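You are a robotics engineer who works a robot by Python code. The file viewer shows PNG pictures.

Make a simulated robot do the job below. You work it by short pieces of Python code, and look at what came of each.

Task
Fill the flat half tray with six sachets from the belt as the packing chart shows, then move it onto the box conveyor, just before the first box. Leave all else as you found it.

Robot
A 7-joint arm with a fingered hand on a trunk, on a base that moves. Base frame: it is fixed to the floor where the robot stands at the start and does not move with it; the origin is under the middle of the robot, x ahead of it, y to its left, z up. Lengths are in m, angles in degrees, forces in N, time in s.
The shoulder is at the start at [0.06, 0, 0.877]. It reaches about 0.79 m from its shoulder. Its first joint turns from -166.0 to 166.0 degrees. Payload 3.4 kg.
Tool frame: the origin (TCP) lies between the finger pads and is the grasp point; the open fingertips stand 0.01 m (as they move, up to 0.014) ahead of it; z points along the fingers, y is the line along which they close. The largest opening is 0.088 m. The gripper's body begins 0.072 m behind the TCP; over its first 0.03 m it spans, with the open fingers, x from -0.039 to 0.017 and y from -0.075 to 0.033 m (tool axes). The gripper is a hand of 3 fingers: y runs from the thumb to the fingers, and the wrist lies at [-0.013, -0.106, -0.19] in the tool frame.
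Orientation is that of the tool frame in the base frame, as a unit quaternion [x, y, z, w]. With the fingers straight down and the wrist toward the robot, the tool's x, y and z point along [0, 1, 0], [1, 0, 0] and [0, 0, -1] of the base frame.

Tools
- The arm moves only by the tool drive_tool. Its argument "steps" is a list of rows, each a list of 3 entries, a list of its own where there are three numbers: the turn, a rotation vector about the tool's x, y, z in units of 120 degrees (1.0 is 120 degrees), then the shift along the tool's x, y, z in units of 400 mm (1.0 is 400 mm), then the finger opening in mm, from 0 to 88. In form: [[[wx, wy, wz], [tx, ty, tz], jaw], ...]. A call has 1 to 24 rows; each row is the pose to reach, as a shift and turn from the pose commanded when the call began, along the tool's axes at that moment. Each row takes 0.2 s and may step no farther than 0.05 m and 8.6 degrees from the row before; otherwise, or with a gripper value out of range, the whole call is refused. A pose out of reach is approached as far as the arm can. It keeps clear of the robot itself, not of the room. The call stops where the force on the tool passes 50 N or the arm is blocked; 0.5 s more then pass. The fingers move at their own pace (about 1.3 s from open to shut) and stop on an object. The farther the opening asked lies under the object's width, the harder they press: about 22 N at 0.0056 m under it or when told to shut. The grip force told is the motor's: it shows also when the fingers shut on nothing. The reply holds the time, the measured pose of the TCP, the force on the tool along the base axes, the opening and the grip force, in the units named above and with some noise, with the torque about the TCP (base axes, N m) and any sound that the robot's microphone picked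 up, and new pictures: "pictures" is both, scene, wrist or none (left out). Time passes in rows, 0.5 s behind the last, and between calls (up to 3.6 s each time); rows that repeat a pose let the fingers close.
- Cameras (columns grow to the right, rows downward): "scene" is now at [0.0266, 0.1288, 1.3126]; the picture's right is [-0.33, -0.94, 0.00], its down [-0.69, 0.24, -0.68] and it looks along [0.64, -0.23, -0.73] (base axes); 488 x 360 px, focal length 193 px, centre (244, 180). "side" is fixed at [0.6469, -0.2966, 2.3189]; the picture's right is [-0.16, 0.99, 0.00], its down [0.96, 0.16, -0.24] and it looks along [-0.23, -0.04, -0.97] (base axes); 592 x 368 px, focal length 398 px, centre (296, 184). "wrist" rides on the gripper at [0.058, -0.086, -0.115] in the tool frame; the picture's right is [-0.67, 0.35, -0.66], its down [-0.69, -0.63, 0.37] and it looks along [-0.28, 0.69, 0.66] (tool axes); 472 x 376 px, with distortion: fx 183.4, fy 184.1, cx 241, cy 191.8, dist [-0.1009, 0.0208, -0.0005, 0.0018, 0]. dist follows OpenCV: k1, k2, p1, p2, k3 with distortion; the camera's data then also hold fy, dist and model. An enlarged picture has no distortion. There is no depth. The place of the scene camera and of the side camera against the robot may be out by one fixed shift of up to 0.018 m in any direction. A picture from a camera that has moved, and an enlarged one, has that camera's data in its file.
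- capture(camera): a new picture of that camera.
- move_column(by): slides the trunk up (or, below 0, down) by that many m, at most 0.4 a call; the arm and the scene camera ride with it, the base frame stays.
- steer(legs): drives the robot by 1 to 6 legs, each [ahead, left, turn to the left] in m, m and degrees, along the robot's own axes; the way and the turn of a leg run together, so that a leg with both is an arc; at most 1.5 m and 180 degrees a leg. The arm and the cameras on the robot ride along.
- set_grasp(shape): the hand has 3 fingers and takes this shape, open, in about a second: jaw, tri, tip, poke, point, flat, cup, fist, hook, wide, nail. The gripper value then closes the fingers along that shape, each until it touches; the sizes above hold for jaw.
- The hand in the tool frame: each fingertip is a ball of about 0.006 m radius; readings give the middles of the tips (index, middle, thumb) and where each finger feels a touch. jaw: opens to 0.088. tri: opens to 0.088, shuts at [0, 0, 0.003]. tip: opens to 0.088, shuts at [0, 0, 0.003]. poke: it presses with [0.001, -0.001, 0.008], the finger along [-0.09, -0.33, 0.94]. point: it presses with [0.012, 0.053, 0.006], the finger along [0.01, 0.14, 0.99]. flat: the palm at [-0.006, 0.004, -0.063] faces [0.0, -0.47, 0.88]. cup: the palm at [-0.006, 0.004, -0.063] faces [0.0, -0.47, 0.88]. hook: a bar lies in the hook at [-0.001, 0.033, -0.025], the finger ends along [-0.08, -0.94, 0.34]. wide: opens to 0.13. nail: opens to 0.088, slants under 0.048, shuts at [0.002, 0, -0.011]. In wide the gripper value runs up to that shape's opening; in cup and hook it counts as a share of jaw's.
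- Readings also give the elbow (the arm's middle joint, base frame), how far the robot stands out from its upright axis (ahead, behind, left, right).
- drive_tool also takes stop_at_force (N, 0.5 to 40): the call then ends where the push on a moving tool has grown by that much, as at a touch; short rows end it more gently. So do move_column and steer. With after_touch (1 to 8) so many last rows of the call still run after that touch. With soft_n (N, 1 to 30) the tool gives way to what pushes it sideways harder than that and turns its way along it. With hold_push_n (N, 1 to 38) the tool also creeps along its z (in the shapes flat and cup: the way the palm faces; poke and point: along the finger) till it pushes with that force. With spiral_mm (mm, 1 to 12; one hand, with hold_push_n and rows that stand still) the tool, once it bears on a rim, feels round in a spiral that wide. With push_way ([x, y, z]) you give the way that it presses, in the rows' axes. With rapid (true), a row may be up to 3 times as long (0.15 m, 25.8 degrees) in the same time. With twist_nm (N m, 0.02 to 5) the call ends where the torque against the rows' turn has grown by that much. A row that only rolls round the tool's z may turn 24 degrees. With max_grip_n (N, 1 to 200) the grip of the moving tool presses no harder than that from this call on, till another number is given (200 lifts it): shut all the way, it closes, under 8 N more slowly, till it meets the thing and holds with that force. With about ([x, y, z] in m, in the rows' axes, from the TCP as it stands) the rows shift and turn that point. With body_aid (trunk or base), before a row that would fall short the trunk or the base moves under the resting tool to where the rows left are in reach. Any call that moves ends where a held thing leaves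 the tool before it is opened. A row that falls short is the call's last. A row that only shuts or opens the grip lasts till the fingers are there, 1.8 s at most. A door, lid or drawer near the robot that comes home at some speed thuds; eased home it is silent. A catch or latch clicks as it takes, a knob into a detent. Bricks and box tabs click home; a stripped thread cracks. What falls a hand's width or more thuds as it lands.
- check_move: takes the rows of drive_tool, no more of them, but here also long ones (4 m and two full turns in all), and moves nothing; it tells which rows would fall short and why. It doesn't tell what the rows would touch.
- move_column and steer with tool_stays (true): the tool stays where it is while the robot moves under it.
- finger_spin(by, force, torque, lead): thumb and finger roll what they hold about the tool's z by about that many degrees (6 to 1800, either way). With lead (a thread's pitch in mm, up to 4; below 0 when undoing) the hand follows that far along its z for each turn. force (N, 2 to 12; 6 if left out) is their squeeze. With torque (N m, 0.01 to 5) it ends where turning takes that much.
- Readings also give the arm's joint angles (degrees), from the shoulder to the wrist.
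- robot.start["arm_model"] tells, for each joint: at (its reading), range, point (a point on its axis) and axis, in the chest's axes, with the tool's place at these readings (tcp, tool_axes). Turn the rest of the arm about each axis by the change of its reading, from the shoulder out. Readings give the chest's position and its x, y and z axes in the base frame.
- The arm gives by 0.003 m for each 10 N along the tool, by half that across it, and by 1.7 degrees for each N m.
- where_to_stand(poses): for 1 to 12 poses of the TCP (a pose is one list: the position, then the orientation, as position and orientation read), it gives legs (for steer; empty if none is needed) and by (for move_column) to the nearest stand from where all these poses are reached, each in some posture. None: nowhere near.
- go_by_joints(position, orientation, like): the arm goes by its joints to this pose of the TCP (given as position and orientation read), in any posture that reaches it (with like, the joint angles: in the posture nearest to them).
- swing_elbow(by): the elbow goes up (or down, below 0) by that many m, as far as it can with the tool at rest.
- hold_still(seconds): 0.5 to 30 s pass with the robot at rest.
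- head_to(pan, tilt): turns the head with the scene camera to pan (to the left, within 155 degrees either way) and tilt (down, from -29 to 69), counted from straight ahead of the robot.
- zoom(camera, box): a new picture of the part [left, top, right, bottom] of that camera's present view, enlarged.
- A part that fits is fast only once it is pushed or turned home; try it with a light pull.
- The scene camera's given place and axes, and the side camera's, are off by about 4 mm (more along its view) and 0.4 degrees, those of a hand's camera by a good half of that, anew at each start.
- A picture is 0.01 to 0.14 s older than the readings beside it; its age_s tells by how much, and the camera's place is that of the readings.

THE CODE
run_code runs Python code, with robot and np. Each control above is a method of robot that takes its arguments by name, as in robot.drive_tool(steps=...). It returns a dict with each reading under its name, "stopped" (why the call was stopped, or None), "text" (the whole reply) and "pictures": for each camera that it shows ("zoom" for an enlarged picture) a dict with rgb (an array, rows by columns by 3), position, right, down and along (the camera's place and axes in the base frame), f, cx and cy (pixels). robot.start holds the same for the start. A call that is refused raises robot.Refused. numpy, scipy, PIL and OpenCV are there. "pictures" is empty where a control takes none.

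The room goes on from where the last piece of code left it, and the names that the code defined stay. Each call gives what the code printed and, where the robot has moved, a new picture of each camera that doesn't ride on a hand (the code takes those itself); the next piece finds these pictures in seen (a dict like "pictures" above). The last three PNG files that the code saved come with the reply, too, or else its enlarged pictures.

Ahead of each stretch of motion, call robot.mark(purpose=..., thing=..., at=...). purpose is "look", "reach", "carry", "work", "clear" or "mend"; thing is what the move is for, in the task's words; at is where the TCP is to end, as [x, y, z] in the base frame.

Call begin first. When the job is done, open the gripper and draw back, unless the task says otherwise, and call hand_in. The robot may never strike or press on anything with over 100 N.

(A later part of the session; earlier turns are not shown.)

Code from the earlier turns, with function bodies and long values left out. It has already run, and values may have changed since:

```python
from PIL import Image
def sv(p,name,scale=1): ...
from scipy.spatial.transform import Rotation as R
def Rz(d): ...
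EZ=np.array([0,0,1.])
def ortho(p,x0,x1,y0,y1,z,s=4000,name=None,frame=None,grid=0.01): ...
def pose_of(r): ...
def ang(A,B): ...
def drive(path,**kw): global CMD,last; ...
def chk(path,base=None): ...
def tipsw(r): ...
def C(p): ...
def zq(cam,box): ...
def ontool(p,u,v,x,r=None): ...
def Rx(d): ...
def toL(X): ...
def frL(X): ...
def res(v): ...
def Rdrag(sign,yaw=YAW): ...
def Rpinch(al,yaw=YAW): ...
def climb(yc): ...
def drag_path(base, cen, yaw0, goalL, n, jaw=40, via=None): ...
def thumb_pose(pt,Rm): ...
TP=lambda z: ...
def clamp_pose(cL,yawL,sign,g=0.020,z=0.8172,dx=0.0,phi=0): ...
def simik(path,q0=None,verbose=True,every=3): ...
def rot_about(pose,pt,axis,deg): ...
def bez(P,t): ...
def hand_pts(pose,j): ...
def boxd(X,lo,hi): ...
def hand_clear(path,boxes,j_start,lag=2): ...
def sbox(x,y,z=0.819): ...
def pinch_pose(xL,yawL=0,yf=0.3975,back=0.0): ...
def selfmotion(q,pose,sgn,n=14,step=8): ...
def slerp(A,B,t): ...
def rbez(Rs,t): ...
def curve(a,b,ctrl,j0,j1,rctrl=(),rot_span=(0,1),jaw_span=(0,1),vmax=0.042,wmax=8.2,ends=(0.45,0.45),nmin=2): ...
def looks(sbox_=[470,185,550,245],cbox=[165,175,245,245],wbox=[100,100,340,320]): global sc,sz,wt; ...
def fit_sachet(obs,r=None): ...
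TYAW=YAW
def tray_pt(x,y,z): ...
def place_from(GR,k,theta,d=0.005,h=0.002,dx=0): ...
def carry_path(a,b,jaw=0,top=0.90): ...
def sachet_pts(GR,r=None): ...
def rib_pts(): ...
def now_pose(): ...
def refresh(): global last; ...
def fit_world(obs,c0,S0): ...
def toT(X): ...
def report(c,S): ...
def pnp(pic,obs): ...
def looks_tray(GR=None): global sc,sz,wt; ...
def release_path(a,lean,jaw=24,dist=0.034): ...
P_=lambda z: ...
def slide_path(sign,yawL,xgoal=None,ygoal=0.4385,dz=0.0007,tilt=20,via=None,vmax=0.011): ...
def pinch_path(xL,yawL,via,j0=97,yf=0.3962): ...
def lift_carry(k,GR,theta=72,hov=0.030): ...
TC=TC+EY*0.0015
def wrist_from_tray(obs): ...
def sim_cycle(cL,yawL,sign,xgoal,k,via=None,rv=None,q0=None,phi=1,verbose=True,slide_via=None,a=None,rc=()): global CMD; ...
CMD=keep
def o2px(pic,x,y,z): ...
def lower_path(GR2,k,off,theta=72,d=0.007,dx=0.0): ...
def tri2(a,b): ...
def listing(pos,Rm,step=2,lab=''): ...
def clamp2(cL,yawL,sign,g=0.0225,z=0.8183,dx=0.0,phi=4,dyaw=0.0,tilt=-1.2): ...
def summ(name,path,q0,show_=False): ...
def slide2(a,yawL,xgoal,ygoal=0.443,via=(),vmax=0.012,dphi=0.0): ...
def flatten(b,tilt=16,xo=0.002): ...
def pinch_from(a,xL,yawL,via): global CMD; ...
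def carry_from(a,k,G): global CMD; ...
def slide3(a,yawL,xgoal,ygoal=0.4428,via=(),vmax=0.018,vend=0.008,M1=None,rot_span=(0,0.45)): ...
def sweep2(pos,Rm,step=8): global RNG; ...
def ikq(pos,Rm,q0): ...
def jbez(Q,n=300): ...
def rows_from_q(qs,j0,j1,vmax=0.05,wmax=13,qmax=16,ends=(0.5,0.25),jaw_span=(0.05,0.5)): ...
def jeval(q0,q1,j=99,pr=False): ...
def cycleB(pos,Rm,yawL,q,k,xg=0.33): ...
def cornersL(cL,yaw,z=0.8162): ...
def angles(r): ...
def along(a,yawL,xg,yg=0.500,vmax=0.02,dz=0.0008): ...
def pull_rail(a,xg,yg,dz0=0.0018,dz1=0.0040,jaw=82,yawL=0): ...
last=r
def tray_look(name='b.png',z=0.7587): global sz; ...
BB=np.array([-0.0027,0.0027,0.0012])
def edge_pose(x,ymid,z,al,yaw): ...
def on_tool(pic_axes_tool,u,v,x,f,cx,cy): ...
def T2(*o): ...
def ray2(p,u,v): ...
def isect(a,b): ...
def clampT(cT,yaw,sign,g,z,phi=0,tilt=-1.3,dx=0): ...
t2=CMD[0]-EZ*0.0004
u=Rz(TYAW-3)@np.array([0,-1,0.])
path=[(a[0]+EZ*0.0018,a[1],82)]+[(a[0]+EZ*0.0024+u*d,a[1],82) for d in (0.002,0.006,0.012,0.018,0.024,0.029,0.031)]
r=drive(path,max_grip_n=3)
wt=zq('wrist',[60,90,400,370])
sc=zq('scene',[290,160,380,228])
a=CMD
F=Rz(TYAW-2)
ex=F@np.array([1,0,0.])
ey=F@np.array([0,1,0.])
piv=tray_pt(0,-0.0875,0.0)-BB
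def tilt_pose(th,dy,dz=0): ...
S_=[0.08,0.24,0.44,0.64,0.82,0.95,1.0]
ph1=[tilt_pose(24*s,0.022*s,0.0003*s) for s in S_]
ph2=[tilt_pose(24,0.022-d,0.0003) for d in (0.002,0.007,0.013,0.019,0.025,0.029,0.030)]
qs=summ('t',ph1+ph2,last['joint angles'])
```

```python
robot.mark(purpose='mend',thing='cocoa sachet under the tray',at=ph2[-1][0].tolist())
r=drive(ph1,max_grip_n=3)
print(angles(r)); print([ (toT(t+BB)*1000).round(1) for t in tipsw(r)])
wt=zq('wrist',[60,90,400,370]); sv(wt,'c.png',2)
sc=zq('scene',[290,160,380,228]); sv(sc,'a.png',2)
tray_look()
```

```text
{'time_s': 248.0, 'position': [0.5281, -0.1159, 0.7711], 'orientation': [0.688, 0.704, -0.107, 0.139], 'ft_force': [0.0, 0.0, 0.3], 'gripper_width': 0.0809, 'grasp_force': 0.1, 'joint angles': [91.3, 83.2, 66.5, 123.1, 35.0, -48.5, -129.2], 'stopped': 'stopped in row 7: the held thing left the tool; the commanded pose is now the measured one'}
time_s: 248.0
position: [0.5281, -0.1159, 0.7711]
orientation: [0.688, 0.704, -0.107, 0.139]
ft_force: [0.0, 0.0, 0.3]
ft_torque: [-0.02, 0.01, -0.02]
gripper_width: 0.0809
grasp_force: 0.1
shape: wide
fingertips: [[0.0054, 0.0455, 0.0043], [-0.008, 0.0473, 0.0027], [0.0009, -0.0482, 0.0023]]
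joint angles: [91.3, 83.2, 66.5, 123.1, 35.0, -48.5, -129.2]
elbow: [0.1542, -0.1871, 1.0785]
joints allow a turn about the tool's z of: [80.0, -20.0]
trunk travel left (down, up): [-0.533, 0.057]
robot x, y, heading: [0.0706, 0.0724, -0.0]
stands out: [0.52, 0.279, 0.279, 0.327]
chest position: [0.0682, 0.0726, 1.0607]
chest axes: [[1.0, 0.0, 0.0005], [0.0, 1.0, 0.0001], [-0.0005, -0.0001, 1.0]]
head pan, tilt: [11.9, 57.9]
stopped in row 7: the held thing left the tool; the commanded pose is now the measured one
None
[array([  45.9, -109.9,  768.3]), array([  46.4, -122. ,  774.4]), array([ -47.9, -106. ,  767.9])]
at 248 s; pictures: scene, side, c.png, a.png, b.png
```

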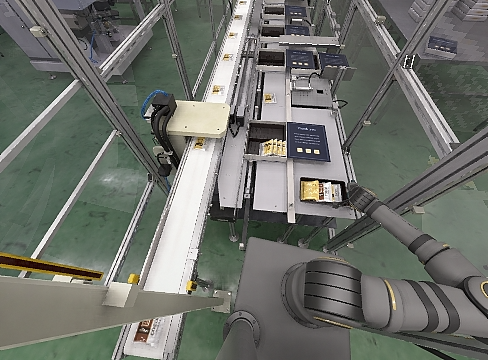

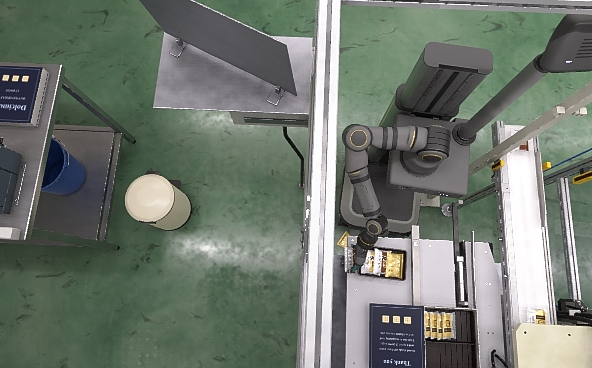

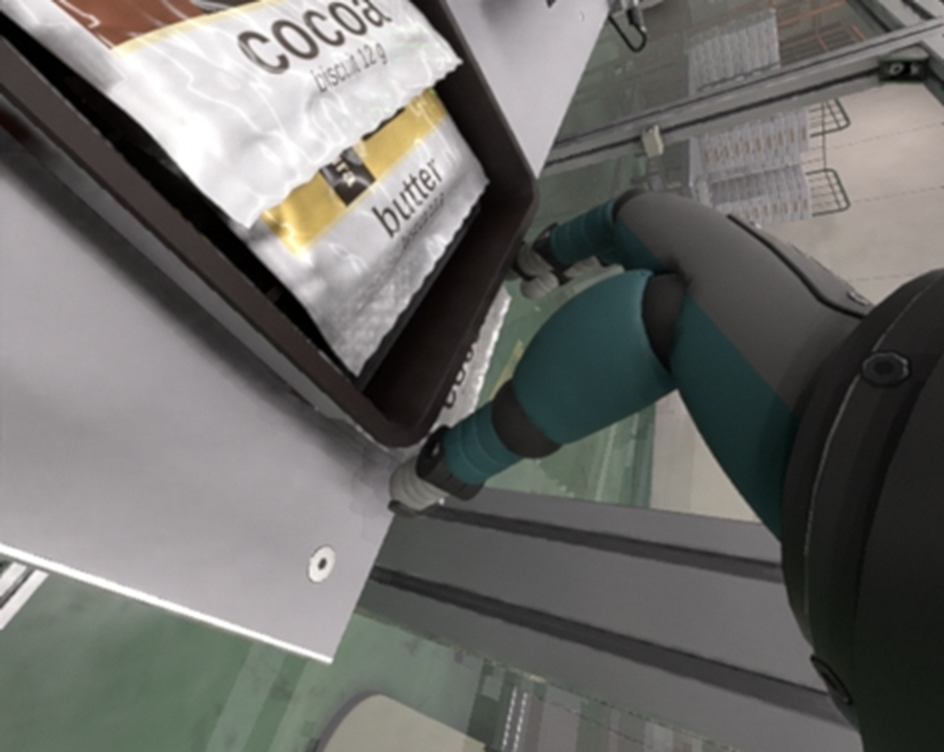

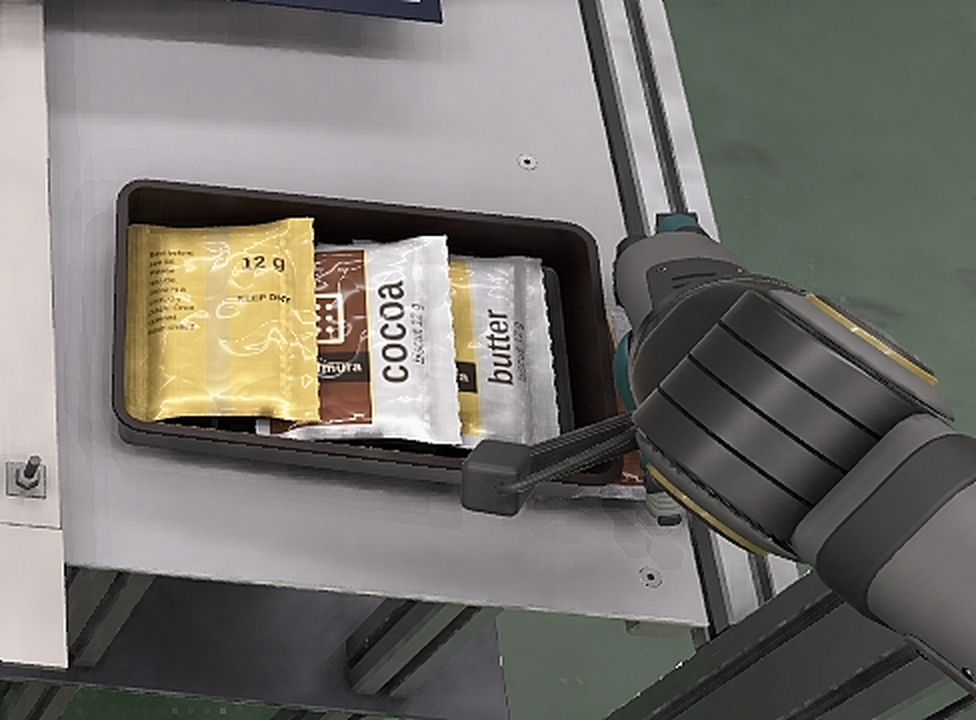

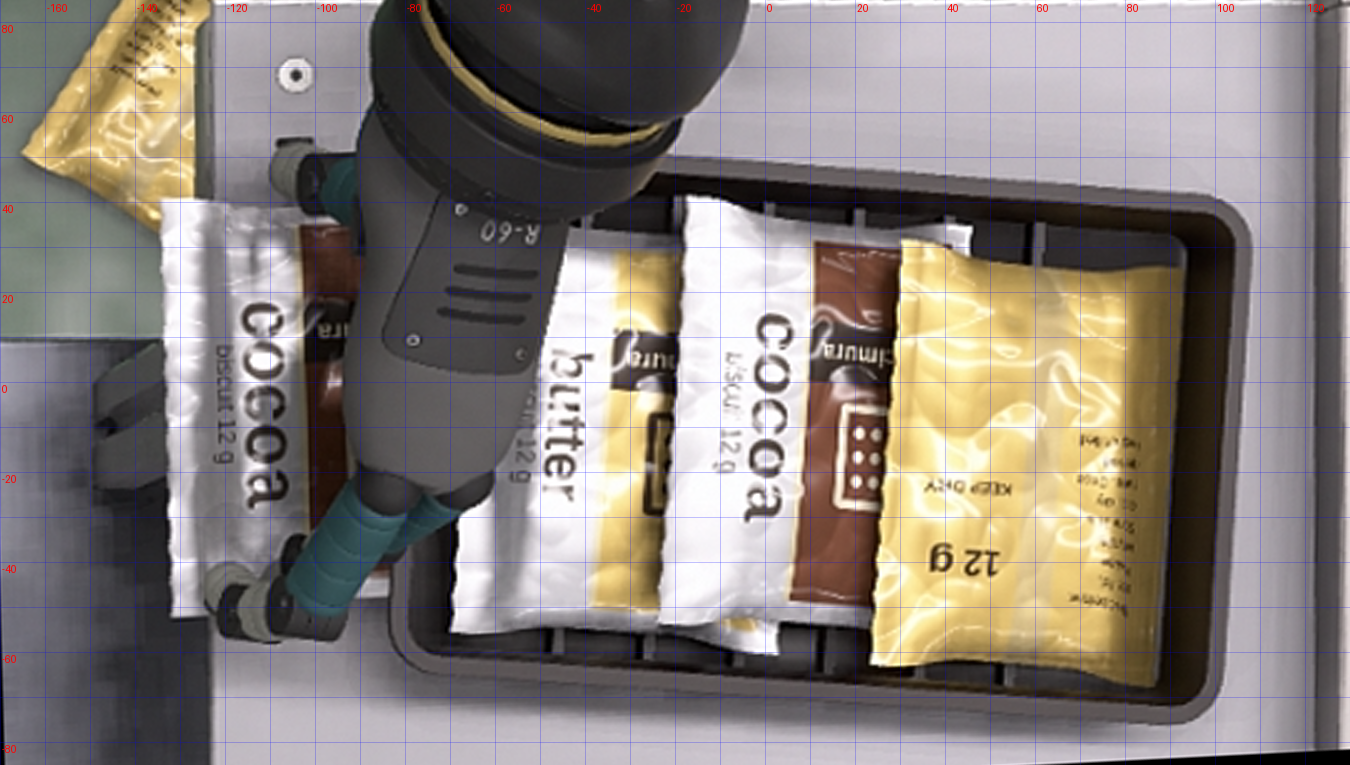

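```python
BB=np.array([-0.0027,0.0027,0.0020])
cT=(0.0045,-0.0967); yawS=1.5
pos,Rm=clampT(cT,yawS,1,-0.019,0.76,phi=2); pos=pos-BB; pos[2]=0.7574
path=curve(CMD,(pos,Rm),[np.r_[pos[:2]+[0,0],0.778],np.r_[pos[:2],0.772]],88,103,jaw_span=(0,0.3),rot_span=(0,0.6),vmax=0.008,wmax=6,ends=(0.6,0.35))
for w in path: print((toT(w[0]+BB)*1000).round(1),round(w[2]),round(ang(w[1],Rm),1))
robot.mark(purpose='mend',thing='cocoa sachet under the tray',at=pos.tolist())
r=drive(path+[(pos,Rm,82)]*3,max_grip_n=3)
print(r['gripper_width'],angles(r)); print([ (toT(t+BB)*1000).round(1) for t in tipsw(r)])
wt=zq('wrist',[60,90,400,370]); sv(wt,'c.png',2)
tray_look()
```

```text
[   1.5 -111.7  775. ] 94 16.1
[   2.9 -113.2  775.9] 100 11.6
[   3.9 -114.4  775.5] 103 6.4
[   4.6 -115.2  773.4] 103 1.1
[   5.  -115.6  767. ] 103 0.0
[   5.  -115.7  761.9] 103 0.0
[   5.  -115.7  759.4] 103 0.0
{'time_s': 251.1, 'position': [0.5332, -0.122, 0.7582], 'orientation': [0.657, 0.754, -0.001, 0.019], 'ft_force': [-1.0, 0.0, 1.1], 'gripper_width': 0.0908, 'grasp_force': 2.9, 'joint angles': [90.6, 77.7, 62.3, 110.4, 76.2, -23.1, -159.3], 'stopped': None}
0.0908 [(11, 0.7561), None, (24, 0.7545)]
[array([  53.9, -110.2,  759. ]), array([  55.8, -123.6,  758.9]), array([ -47.8, -117.9,  759. ])]
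at 251 s; pictures: scene, side, c.png, b.png
```

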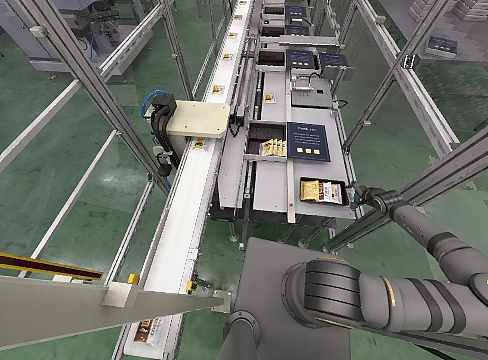

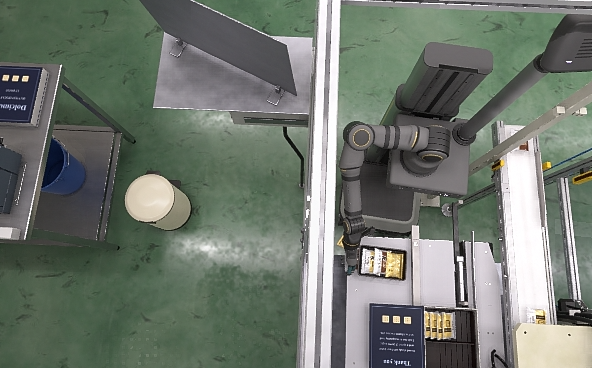

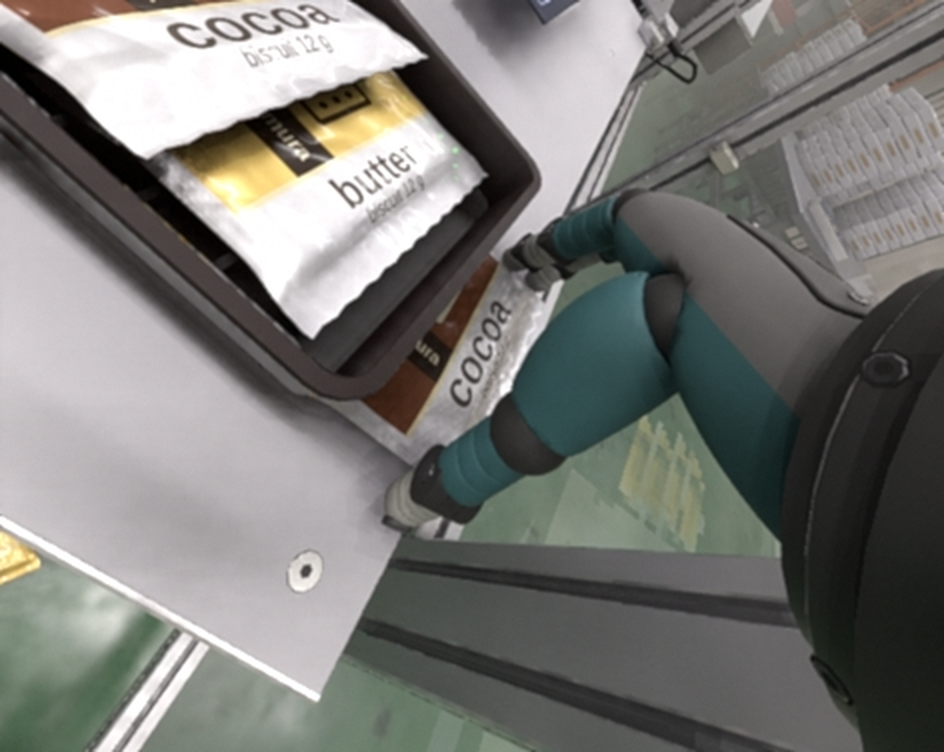

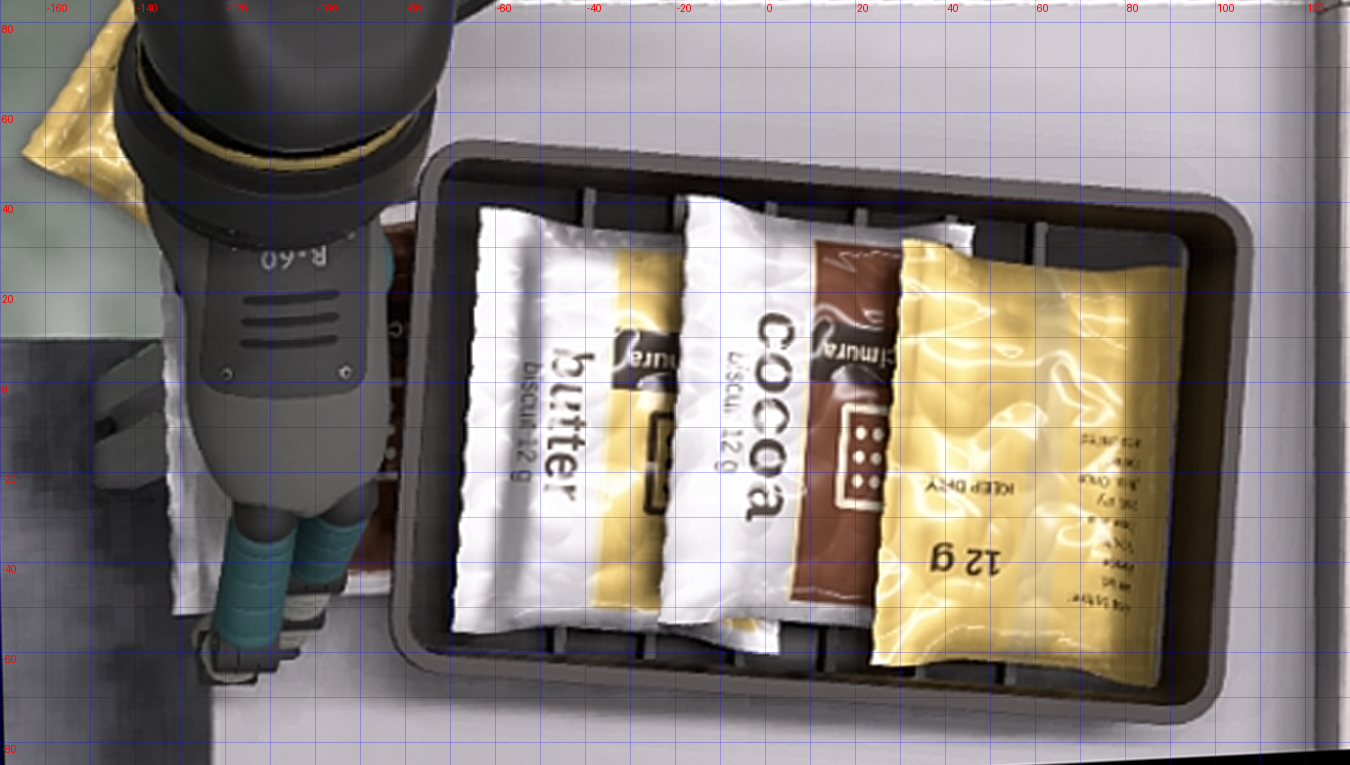

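```python
a=CMD; u=Rz(TYAW)@np.array([0,-1,0.])
path=[(a[0]+EZ*0.0003+u*d,a[1],82) for d in (0.002,0.006,0.011,0.016,0.0185)]
robot.mark(purpose='mend',thing='cocoa sachet under the tray',at=path[-1][0].tolist())
r=drive(path,max_grip_n=3)
print(r['gripper_width'],angles(r)); print([ (toT(t+BB)*1000).round(1) for t in tipsw(r)])
wt=zq('wrist',[60,90,400,370]); sv(wt,'c.png',2)
sc=zq('scene',[290,160,380,228]); sv(sc,'a.png',2)
tray_look()
```

```text
{'time_s': 252.7, 'position': [0.5355, -0.1391, 0.7591], 'orientation': [0.657, 0.754, -0.001, 0.019], 'ft_force': [-1.3, 1.4, 0.8], 'gripper_width': 0.0842, 'grasp_force': 1.6, 'joint angles': [90.6, 77.4, 61.9, 107.3, 84.1, -22.0, -167.7], 'stopped': None}
0.0842 [(22, 0.7554), (24, 0.7554), (20, 0.7549)]
[array([  51.4, -126.1,  759.1]), array([  53.4, -141.6,  759.6]), array([ -45.6, -136. ,  759.1])]
at 253 s; pictures: scene, side, c.png, a.png, b.png
```

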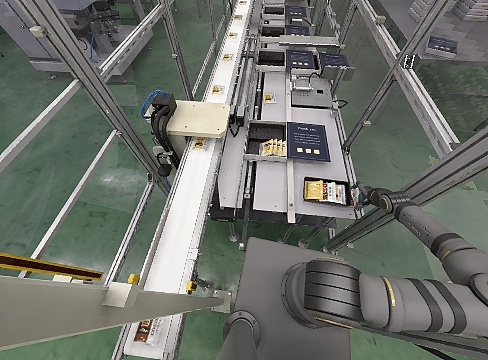

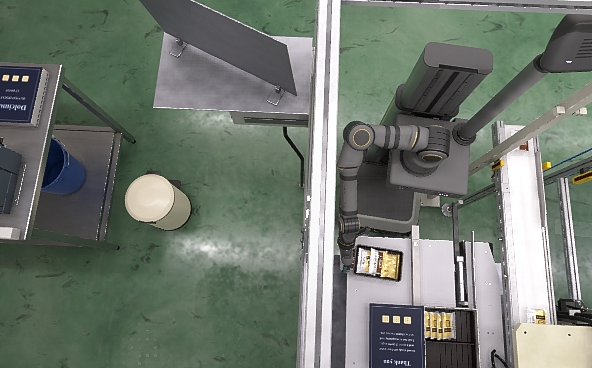

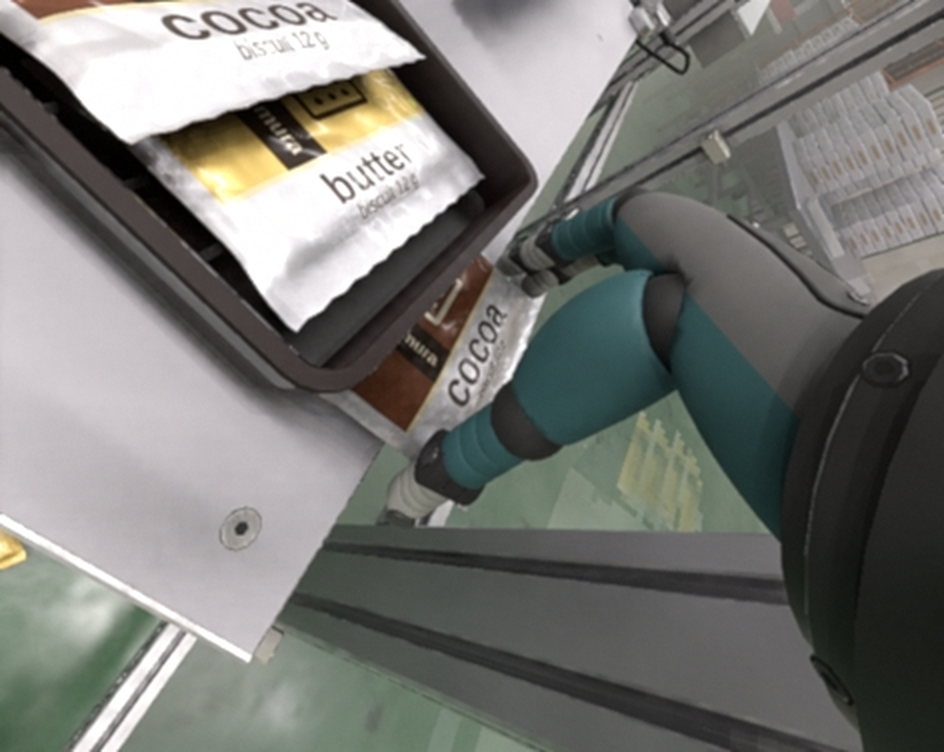

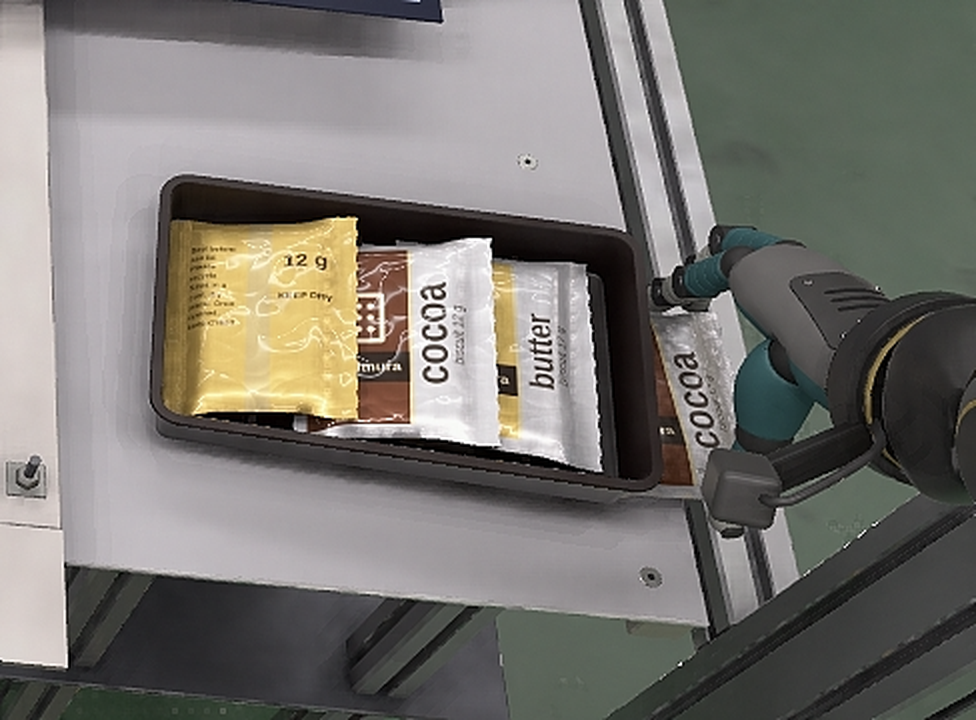

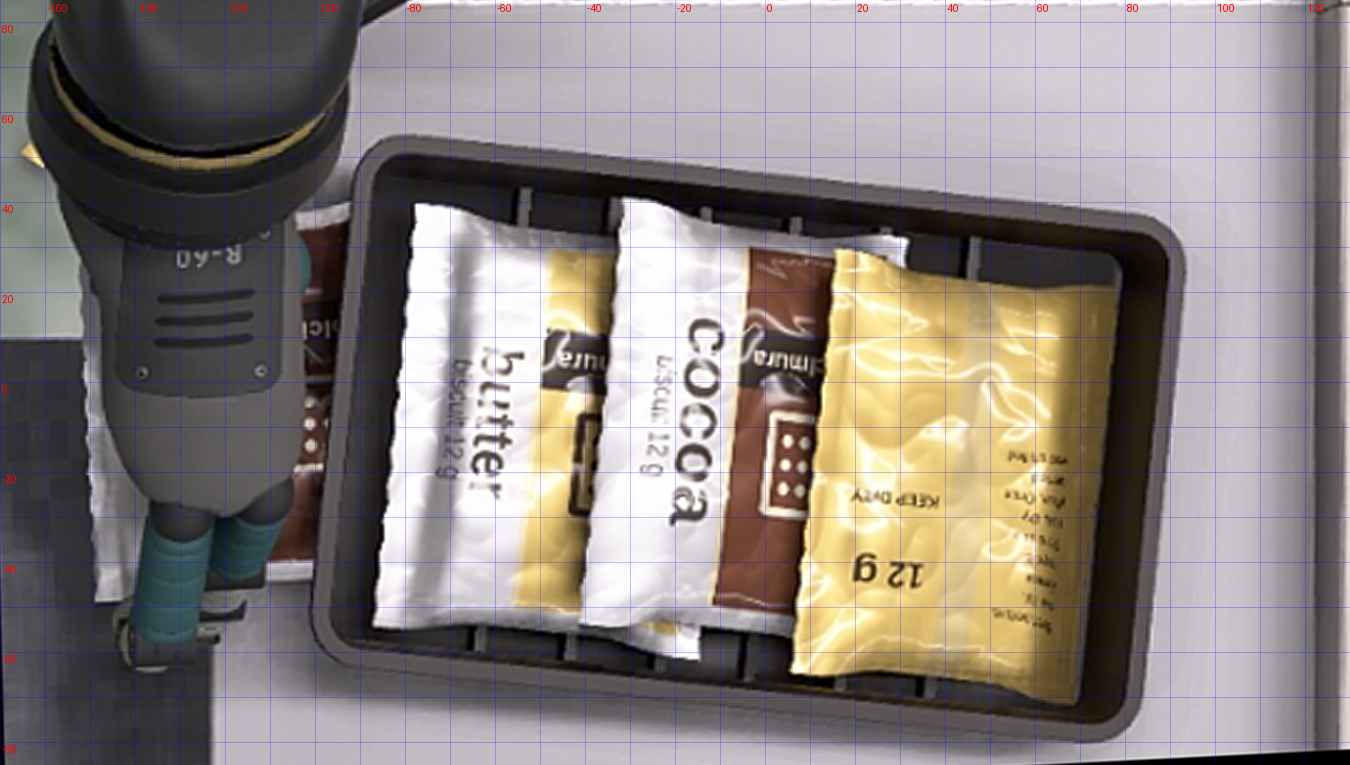

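```python
a=CMD
def Tm(x,y,z,yaw): p,M=clampT((x,y),yaw,1,0,z,phi=2); return (p-BB,M)
p1=Tm(0.008,-0.129,0.7765,-1.5); p2=Tm(0.012,-0.116,0.7755,-3.5); p3=Tm(0.012,-0.0885,0.7755,-3.5)
path=[(a[0],a[1],100),(a[0]+EZ*0.003,a[1],100),(a[0]+EZ*0.010,a[1],96),(a[0]+EZ*0.015,a[1],82),(*p1,60),(*Tm(0.010,-0.124,0.776,-2.5),40),(*Tm(0.012,-0.120,0.7755,-3.5),40),(*p2,40)]
path+=[(*Tm(0.012,y,0.7755,-3.5),40) for y in (-0.112,-0.107,-0.102,-0.097,-0.093,-0.090,-0.0885)]
print((toT(a[0]+BB)*1000).round(1))
qs=summ('p',path,last['joint angles'])
robot.mark(purpose='mend',thing='half tray',at=p3[0].tolist())
r=drive(path)
print(r['gripper_width'],angles(r)); print([ (toT(t+BB)*1000).round(1) for t in tipsw(r)])
wt=zq('wrist',[60,90,400,370]); sv(wt,'c.png',2)
sc=zq('scene',[290,160,380,228]); sv(sc,'a.png',2)
tray_look()
```

```text
[   5.  -134.2  759.7]
p 15 end [  89.   77.   65.  116.   61.  -30. -138.] lim 5 err 0.0000 pole 0.252 self 0.040 dq 12
{'time_s': 260.9, 'position': [0.5382, -0.0945, 0.7743], 'orientation': [0.689, 0.724, -0.001, 0.019], 'ft_force': [0.2, 0.0, -0.4], 'gripper_width': 0.0397, 'grasp_force': 0.0, 'joint angles': [89.6, 77.1, 65.2, 116.1, 62.2, -29.3, -138.7], 'stopped': None}
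0.0397 None
[array([ 38. , -86.3, 773.9]), array([  37.5, -100.5,  773.7]), array([-14.7, -88.5, 772.8])]
at 261 s; pictures: scene, side, c.png, a.png, b.png
```

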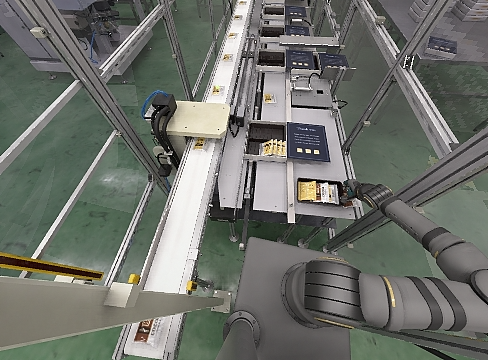

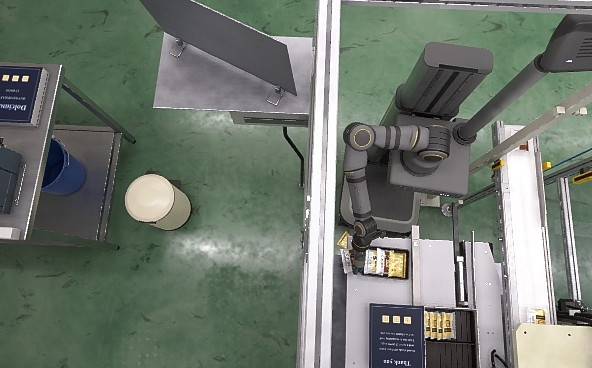

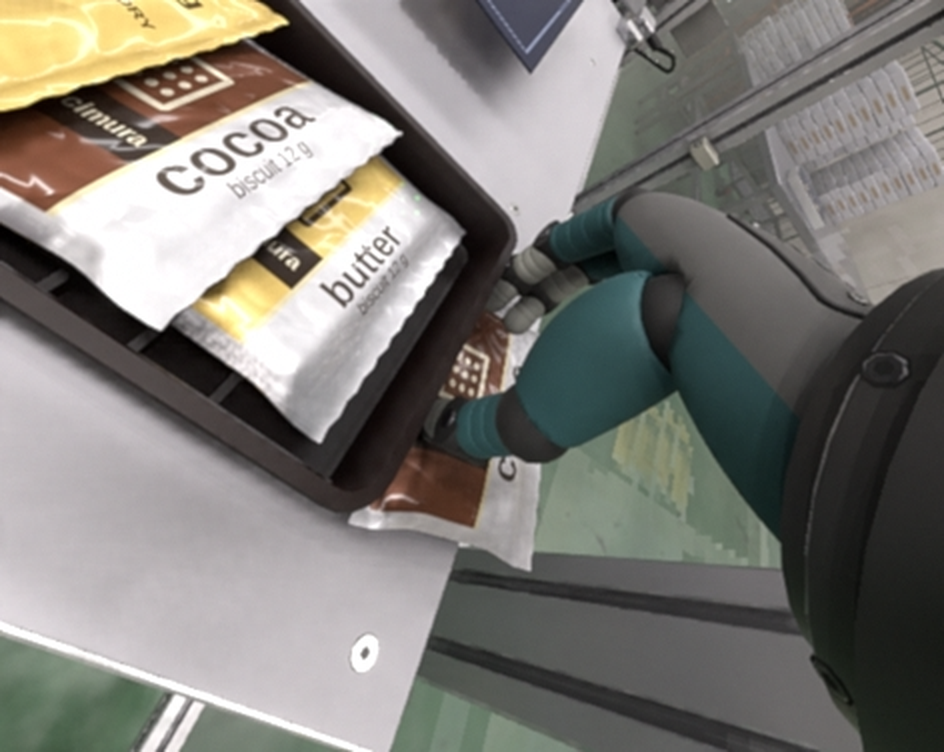

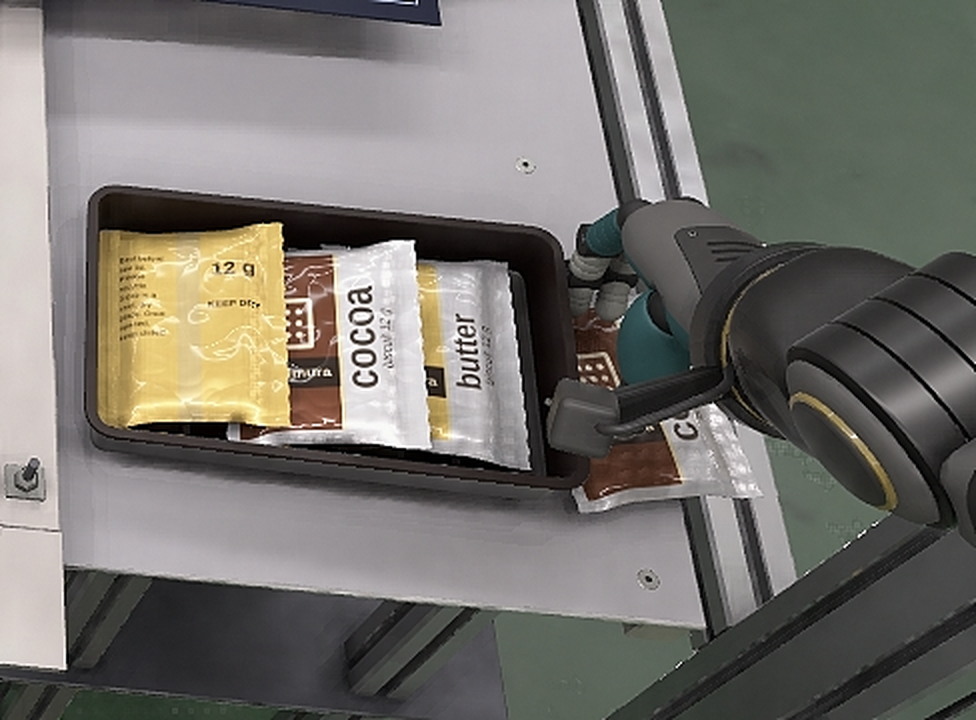

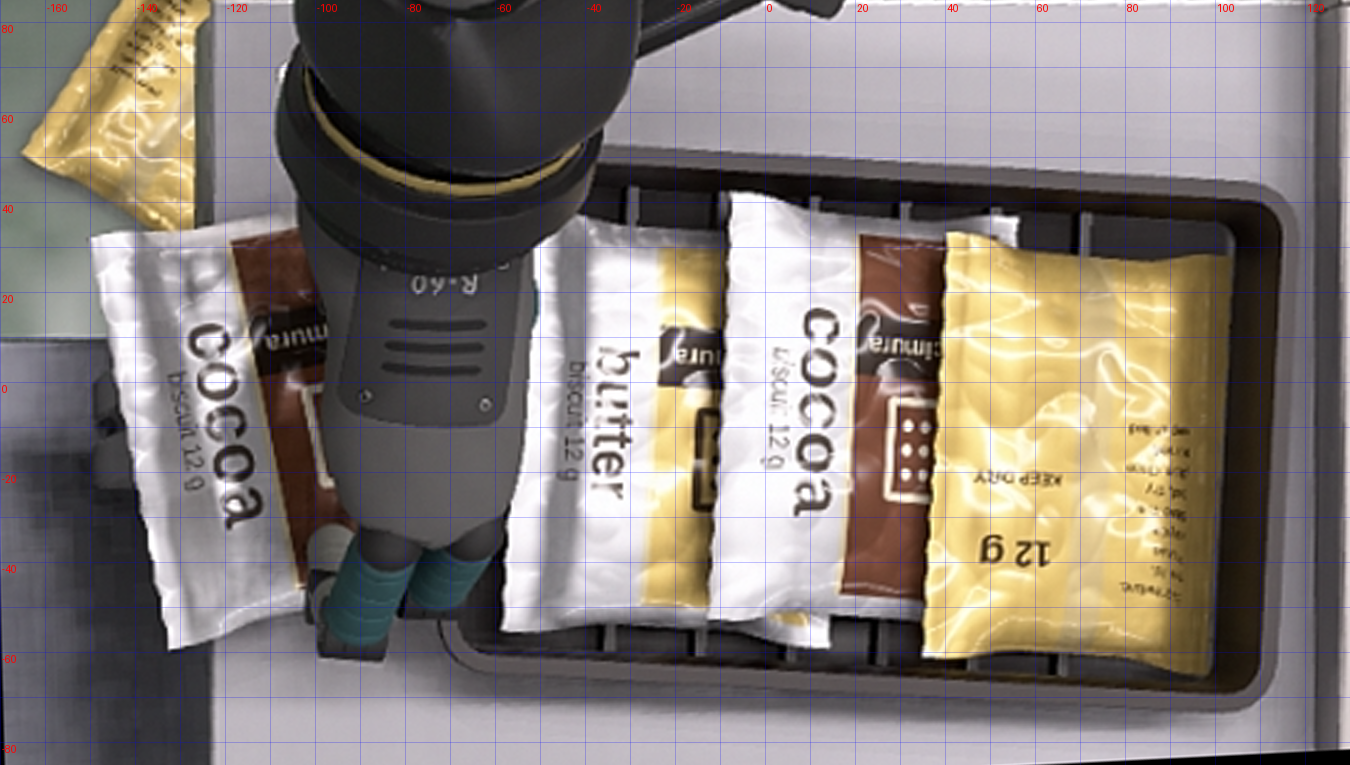

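```python
sz=zq('side',[335,230,420,283]); sv(sz,'a.png',2)
sc=zq('scene',[292,168,362,220]); sv(sc,'b.png',2)
wt=zq('wrist',[0,40,330,303]); sv(wt,'c.png',2)
print(sz['rgb'].shape,sc['rgb'].shape,wt['rgb'].shape)
```

```text
(368, 592, 3) (360, 488, 3) (376, 472, 3)
at 261 s; pictures: a.png, b.png, c.png
```

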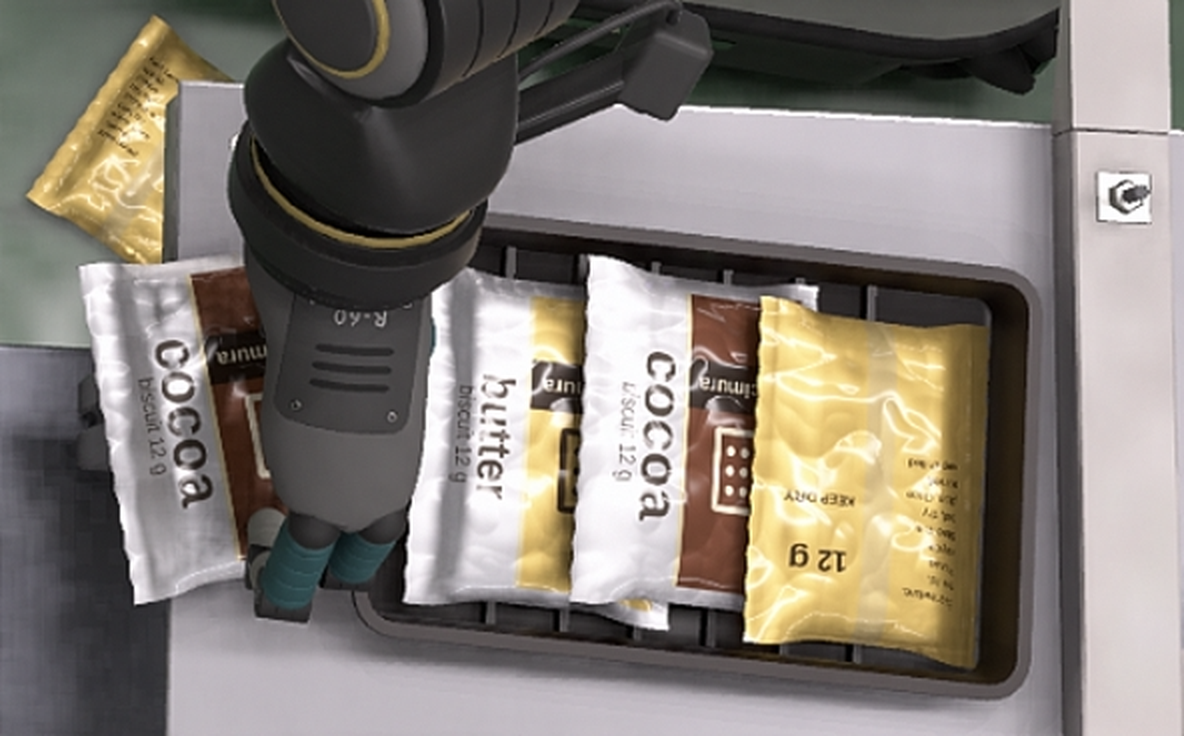

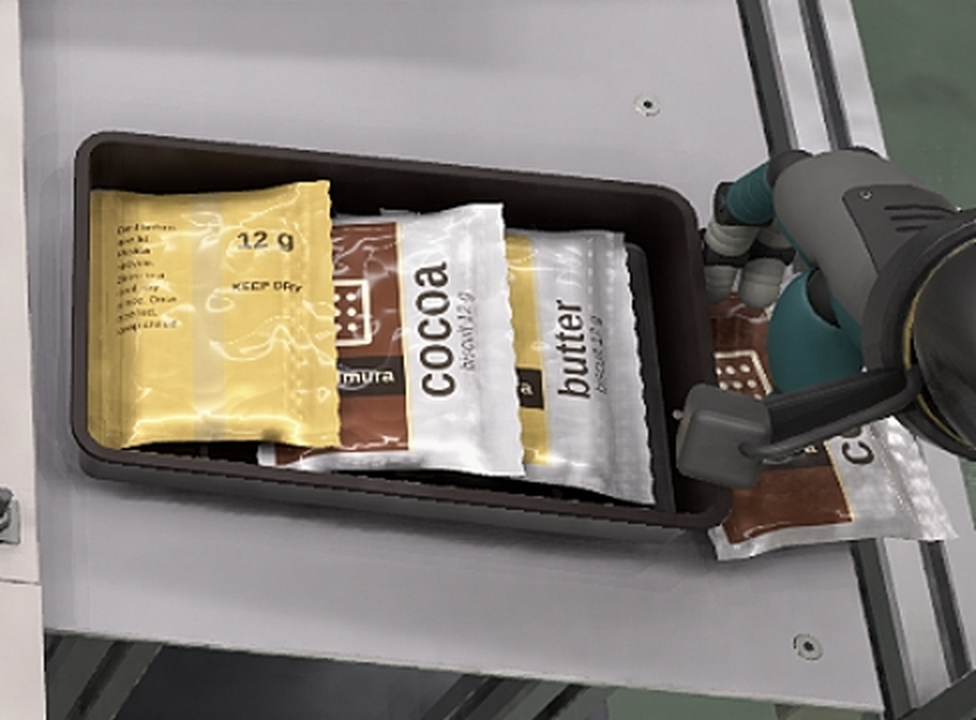

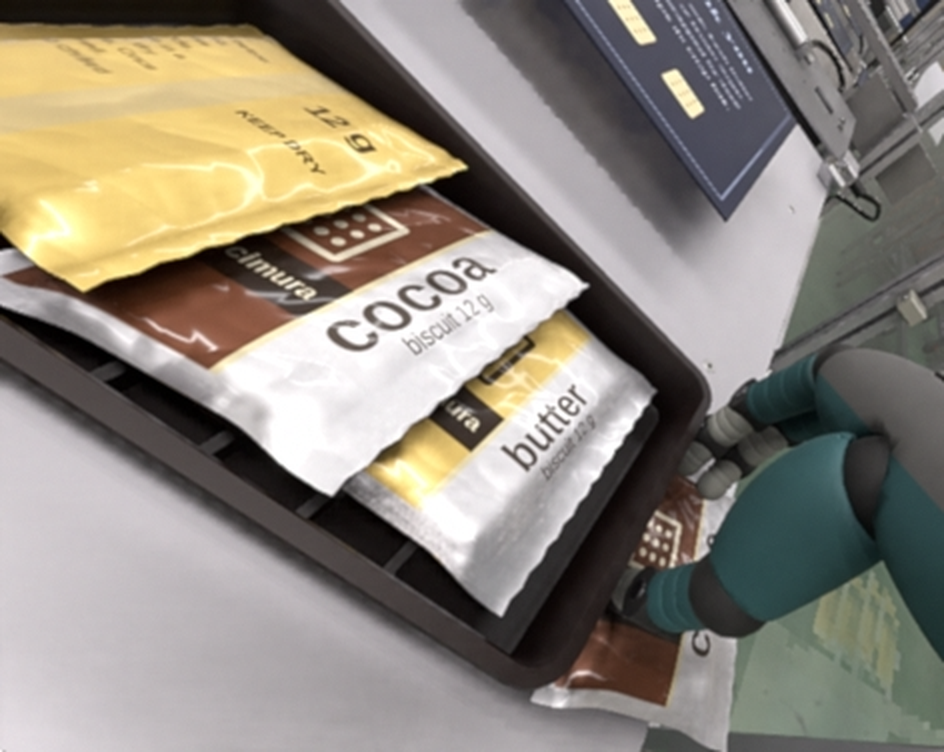

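```python
O={'B3w+':[(sz,403,603),(sc,623,233),(wt,657,389)],'B3w-':[(sc,654,502),(wt,501,614)],
'C2w+':[(sz,570,602),(sc,501,204),(wt,588,285)],'C2w-':[(sz,589,255),(sc,524,475),(wt,333,495)],'C2c-':[(sz,817,286),(sc,259,463)],
'B1+':[(sz,744,642),(sc,328,181),(wt,468,167)],'B1-':[(sz,762,296),(sc,340,446),(wt,85,290)],
'C3w-':[(sz,79,265),(sc,959,538)],'C3c-':[(sc,720,560),(wt,531,700)]}
for k,o in O.items():
    out=k
    X,e=T2(*o); out+=' all %s %s'%((toT(X)*1000).round(1),(e*1000).round(1))
    if len(o)==3:
        X,e=T2(*o[:2]); out+='  side+scene %s %s'%((toT(X)*1000).round(1),(e*1000).round(1))
        X,e=T2(o[0],o[2]); out+='  side+wrist %s %s'%((toT(X)*1000).round(1),(e*1000).round(1))
    print(out)
print(C(wt)['position']-wt['position'], wt.get('_fixed'), C(sc)['position']-sc['position'])
```

```text
B3w+ all [ 55.6 -62.1 774.8] [0.9 1.6 2.4]  side+scene [ 55.7 -60.9 774. ] [0.2 0.2]  side+wrist [ 55.1 -62.8 776.1] [1.5 1.5]
B3w- all [-31.8 -62.1 763.4] [1.2 1.2]
C2w+ all [ 53.9 -19.8 787.6] [1.8 1.4 3. ]  side+scene [ 53.6 -18.2 788.2] [0.1 0.1]  side+wrist [ 53.2 -20.7 788.9] [2.3 2.3]
C2w- all [-38.7 -15.  787.7] [2.2 1.5 3.4]  side+scene [-39.5 -13.1 788.9] [0.3 0.3]  side+wrist [-39.7 -16.9 796.3] [2.2 2.2]
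C2c- all [-34.7  55.1 769.6] [2.1 2.1]
B1+ all [ 62.9  29.  778.6] [2.3 1.4 3.4]  side+scene [ 61.7  30.7 780.2] [0.4 0.4]  side+wrist [ 62.1  27.8 780.3] [2.7 2.7]
B1- all [-29.8  34.5 777.4] [2.9 0.8 2.9]  side+scene [-31.4  36.  781.1] [0.4 0.4]  side+wrist [-30.3  33.9 778.2] [2.9 2.9]
C3w- all [ -32.5 -150.1  760.8] [0.1 0.1]
C3c- all [-43.2 -84.1 753.1] [1.3 1.3]
[0. 0. 0.] True [-0.0069 -0.0076  0.011 ]
at 261 s; pictures: none, as the robot has not moved
```

```python
def wsh(p,d): 
    q=dict(p); q['position']=np.array(p['position'])+d; return q
# fit wrist shift from the three-camera points
P3=[(T2(*o[:2])[0],o[2][1],o[2][2]) for k,o in O.items() if len(o)==3]
v=pnp(wt,P3)
wq=wrist_from_tray(P3)
for k,o in O.items():
    o2=[(wq if p is wt else p,u,v_) for p,u,v_ in o]
    X,e=T2(*o2); print(k,(toT(X)*1000).round(1),(e*1000).round(1))
```

```text
shift mm [-2.5  4.8  2.3] rot [-0.17 -0.07  0.02] [ 0.1  0.7  0.4  0.2  0.3 -0.5 -0.4  0.3 -0.3 -0.1]
shift mm [-2.5  4.8  2.3] rot [-0.17 -0.07  0.02] [ 0.1  0.7  0.4  0.2  0.3 -0.5 -0.4  0.3 -0.3 -0.1]
B3w+ [ 55.8 -60.7 774.2] [0.4 0.1 0.3]
B3w- [-38.3 -54.4 777.3] [0. 0.]
C2w+ [ 53.5 -18.1 788.2] [0.1 0.1 0.1]
C2w- [-39.6 -13.1 788.9] [0.3 0.4 0.1]
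C2c- [-34.7  55.1 769.6] [2.1 2.1]
B1+ [ 61.7  30.7 780.4] [0.4 0.4 0.2]
B1- [-31.4  36.  781.1] [0.4 0.4 0. ]
C3w- [ -32.5 -150.1  760.8] [0.1 0.1]
C3c- [-46.8 -78.5 760.5] [0.4 0.4]
at 261 s; pictures: none, as the robot has not moved
```

```python
TF=(np.r_[TC[:2],0],Rz(TYAW+90))
A_=ortho(sz,-0.10,0.13,-0.085,0.065,0.780,s=4500,frame=TF,grid=0.01)
B_=ortho(sc,-0.10,0.13,-0.085,0.065,0.780,s=4500,frame=TF,grid=0.01)
def gam(im,g=0.6): return Image.fromarray((255*(np.array(im)/255.)**g).astype('u1'))
gam(A_).save('a.png'); gam(B_).save('b.png')
gam(ortho(wq,-0.10,0.13,-0.085,0.065,0.780,s=4500,frame=TF,grid=0.01)).save('c.png')
```

```text
at 261 s; pictures: a.png, b.png, c.png
```

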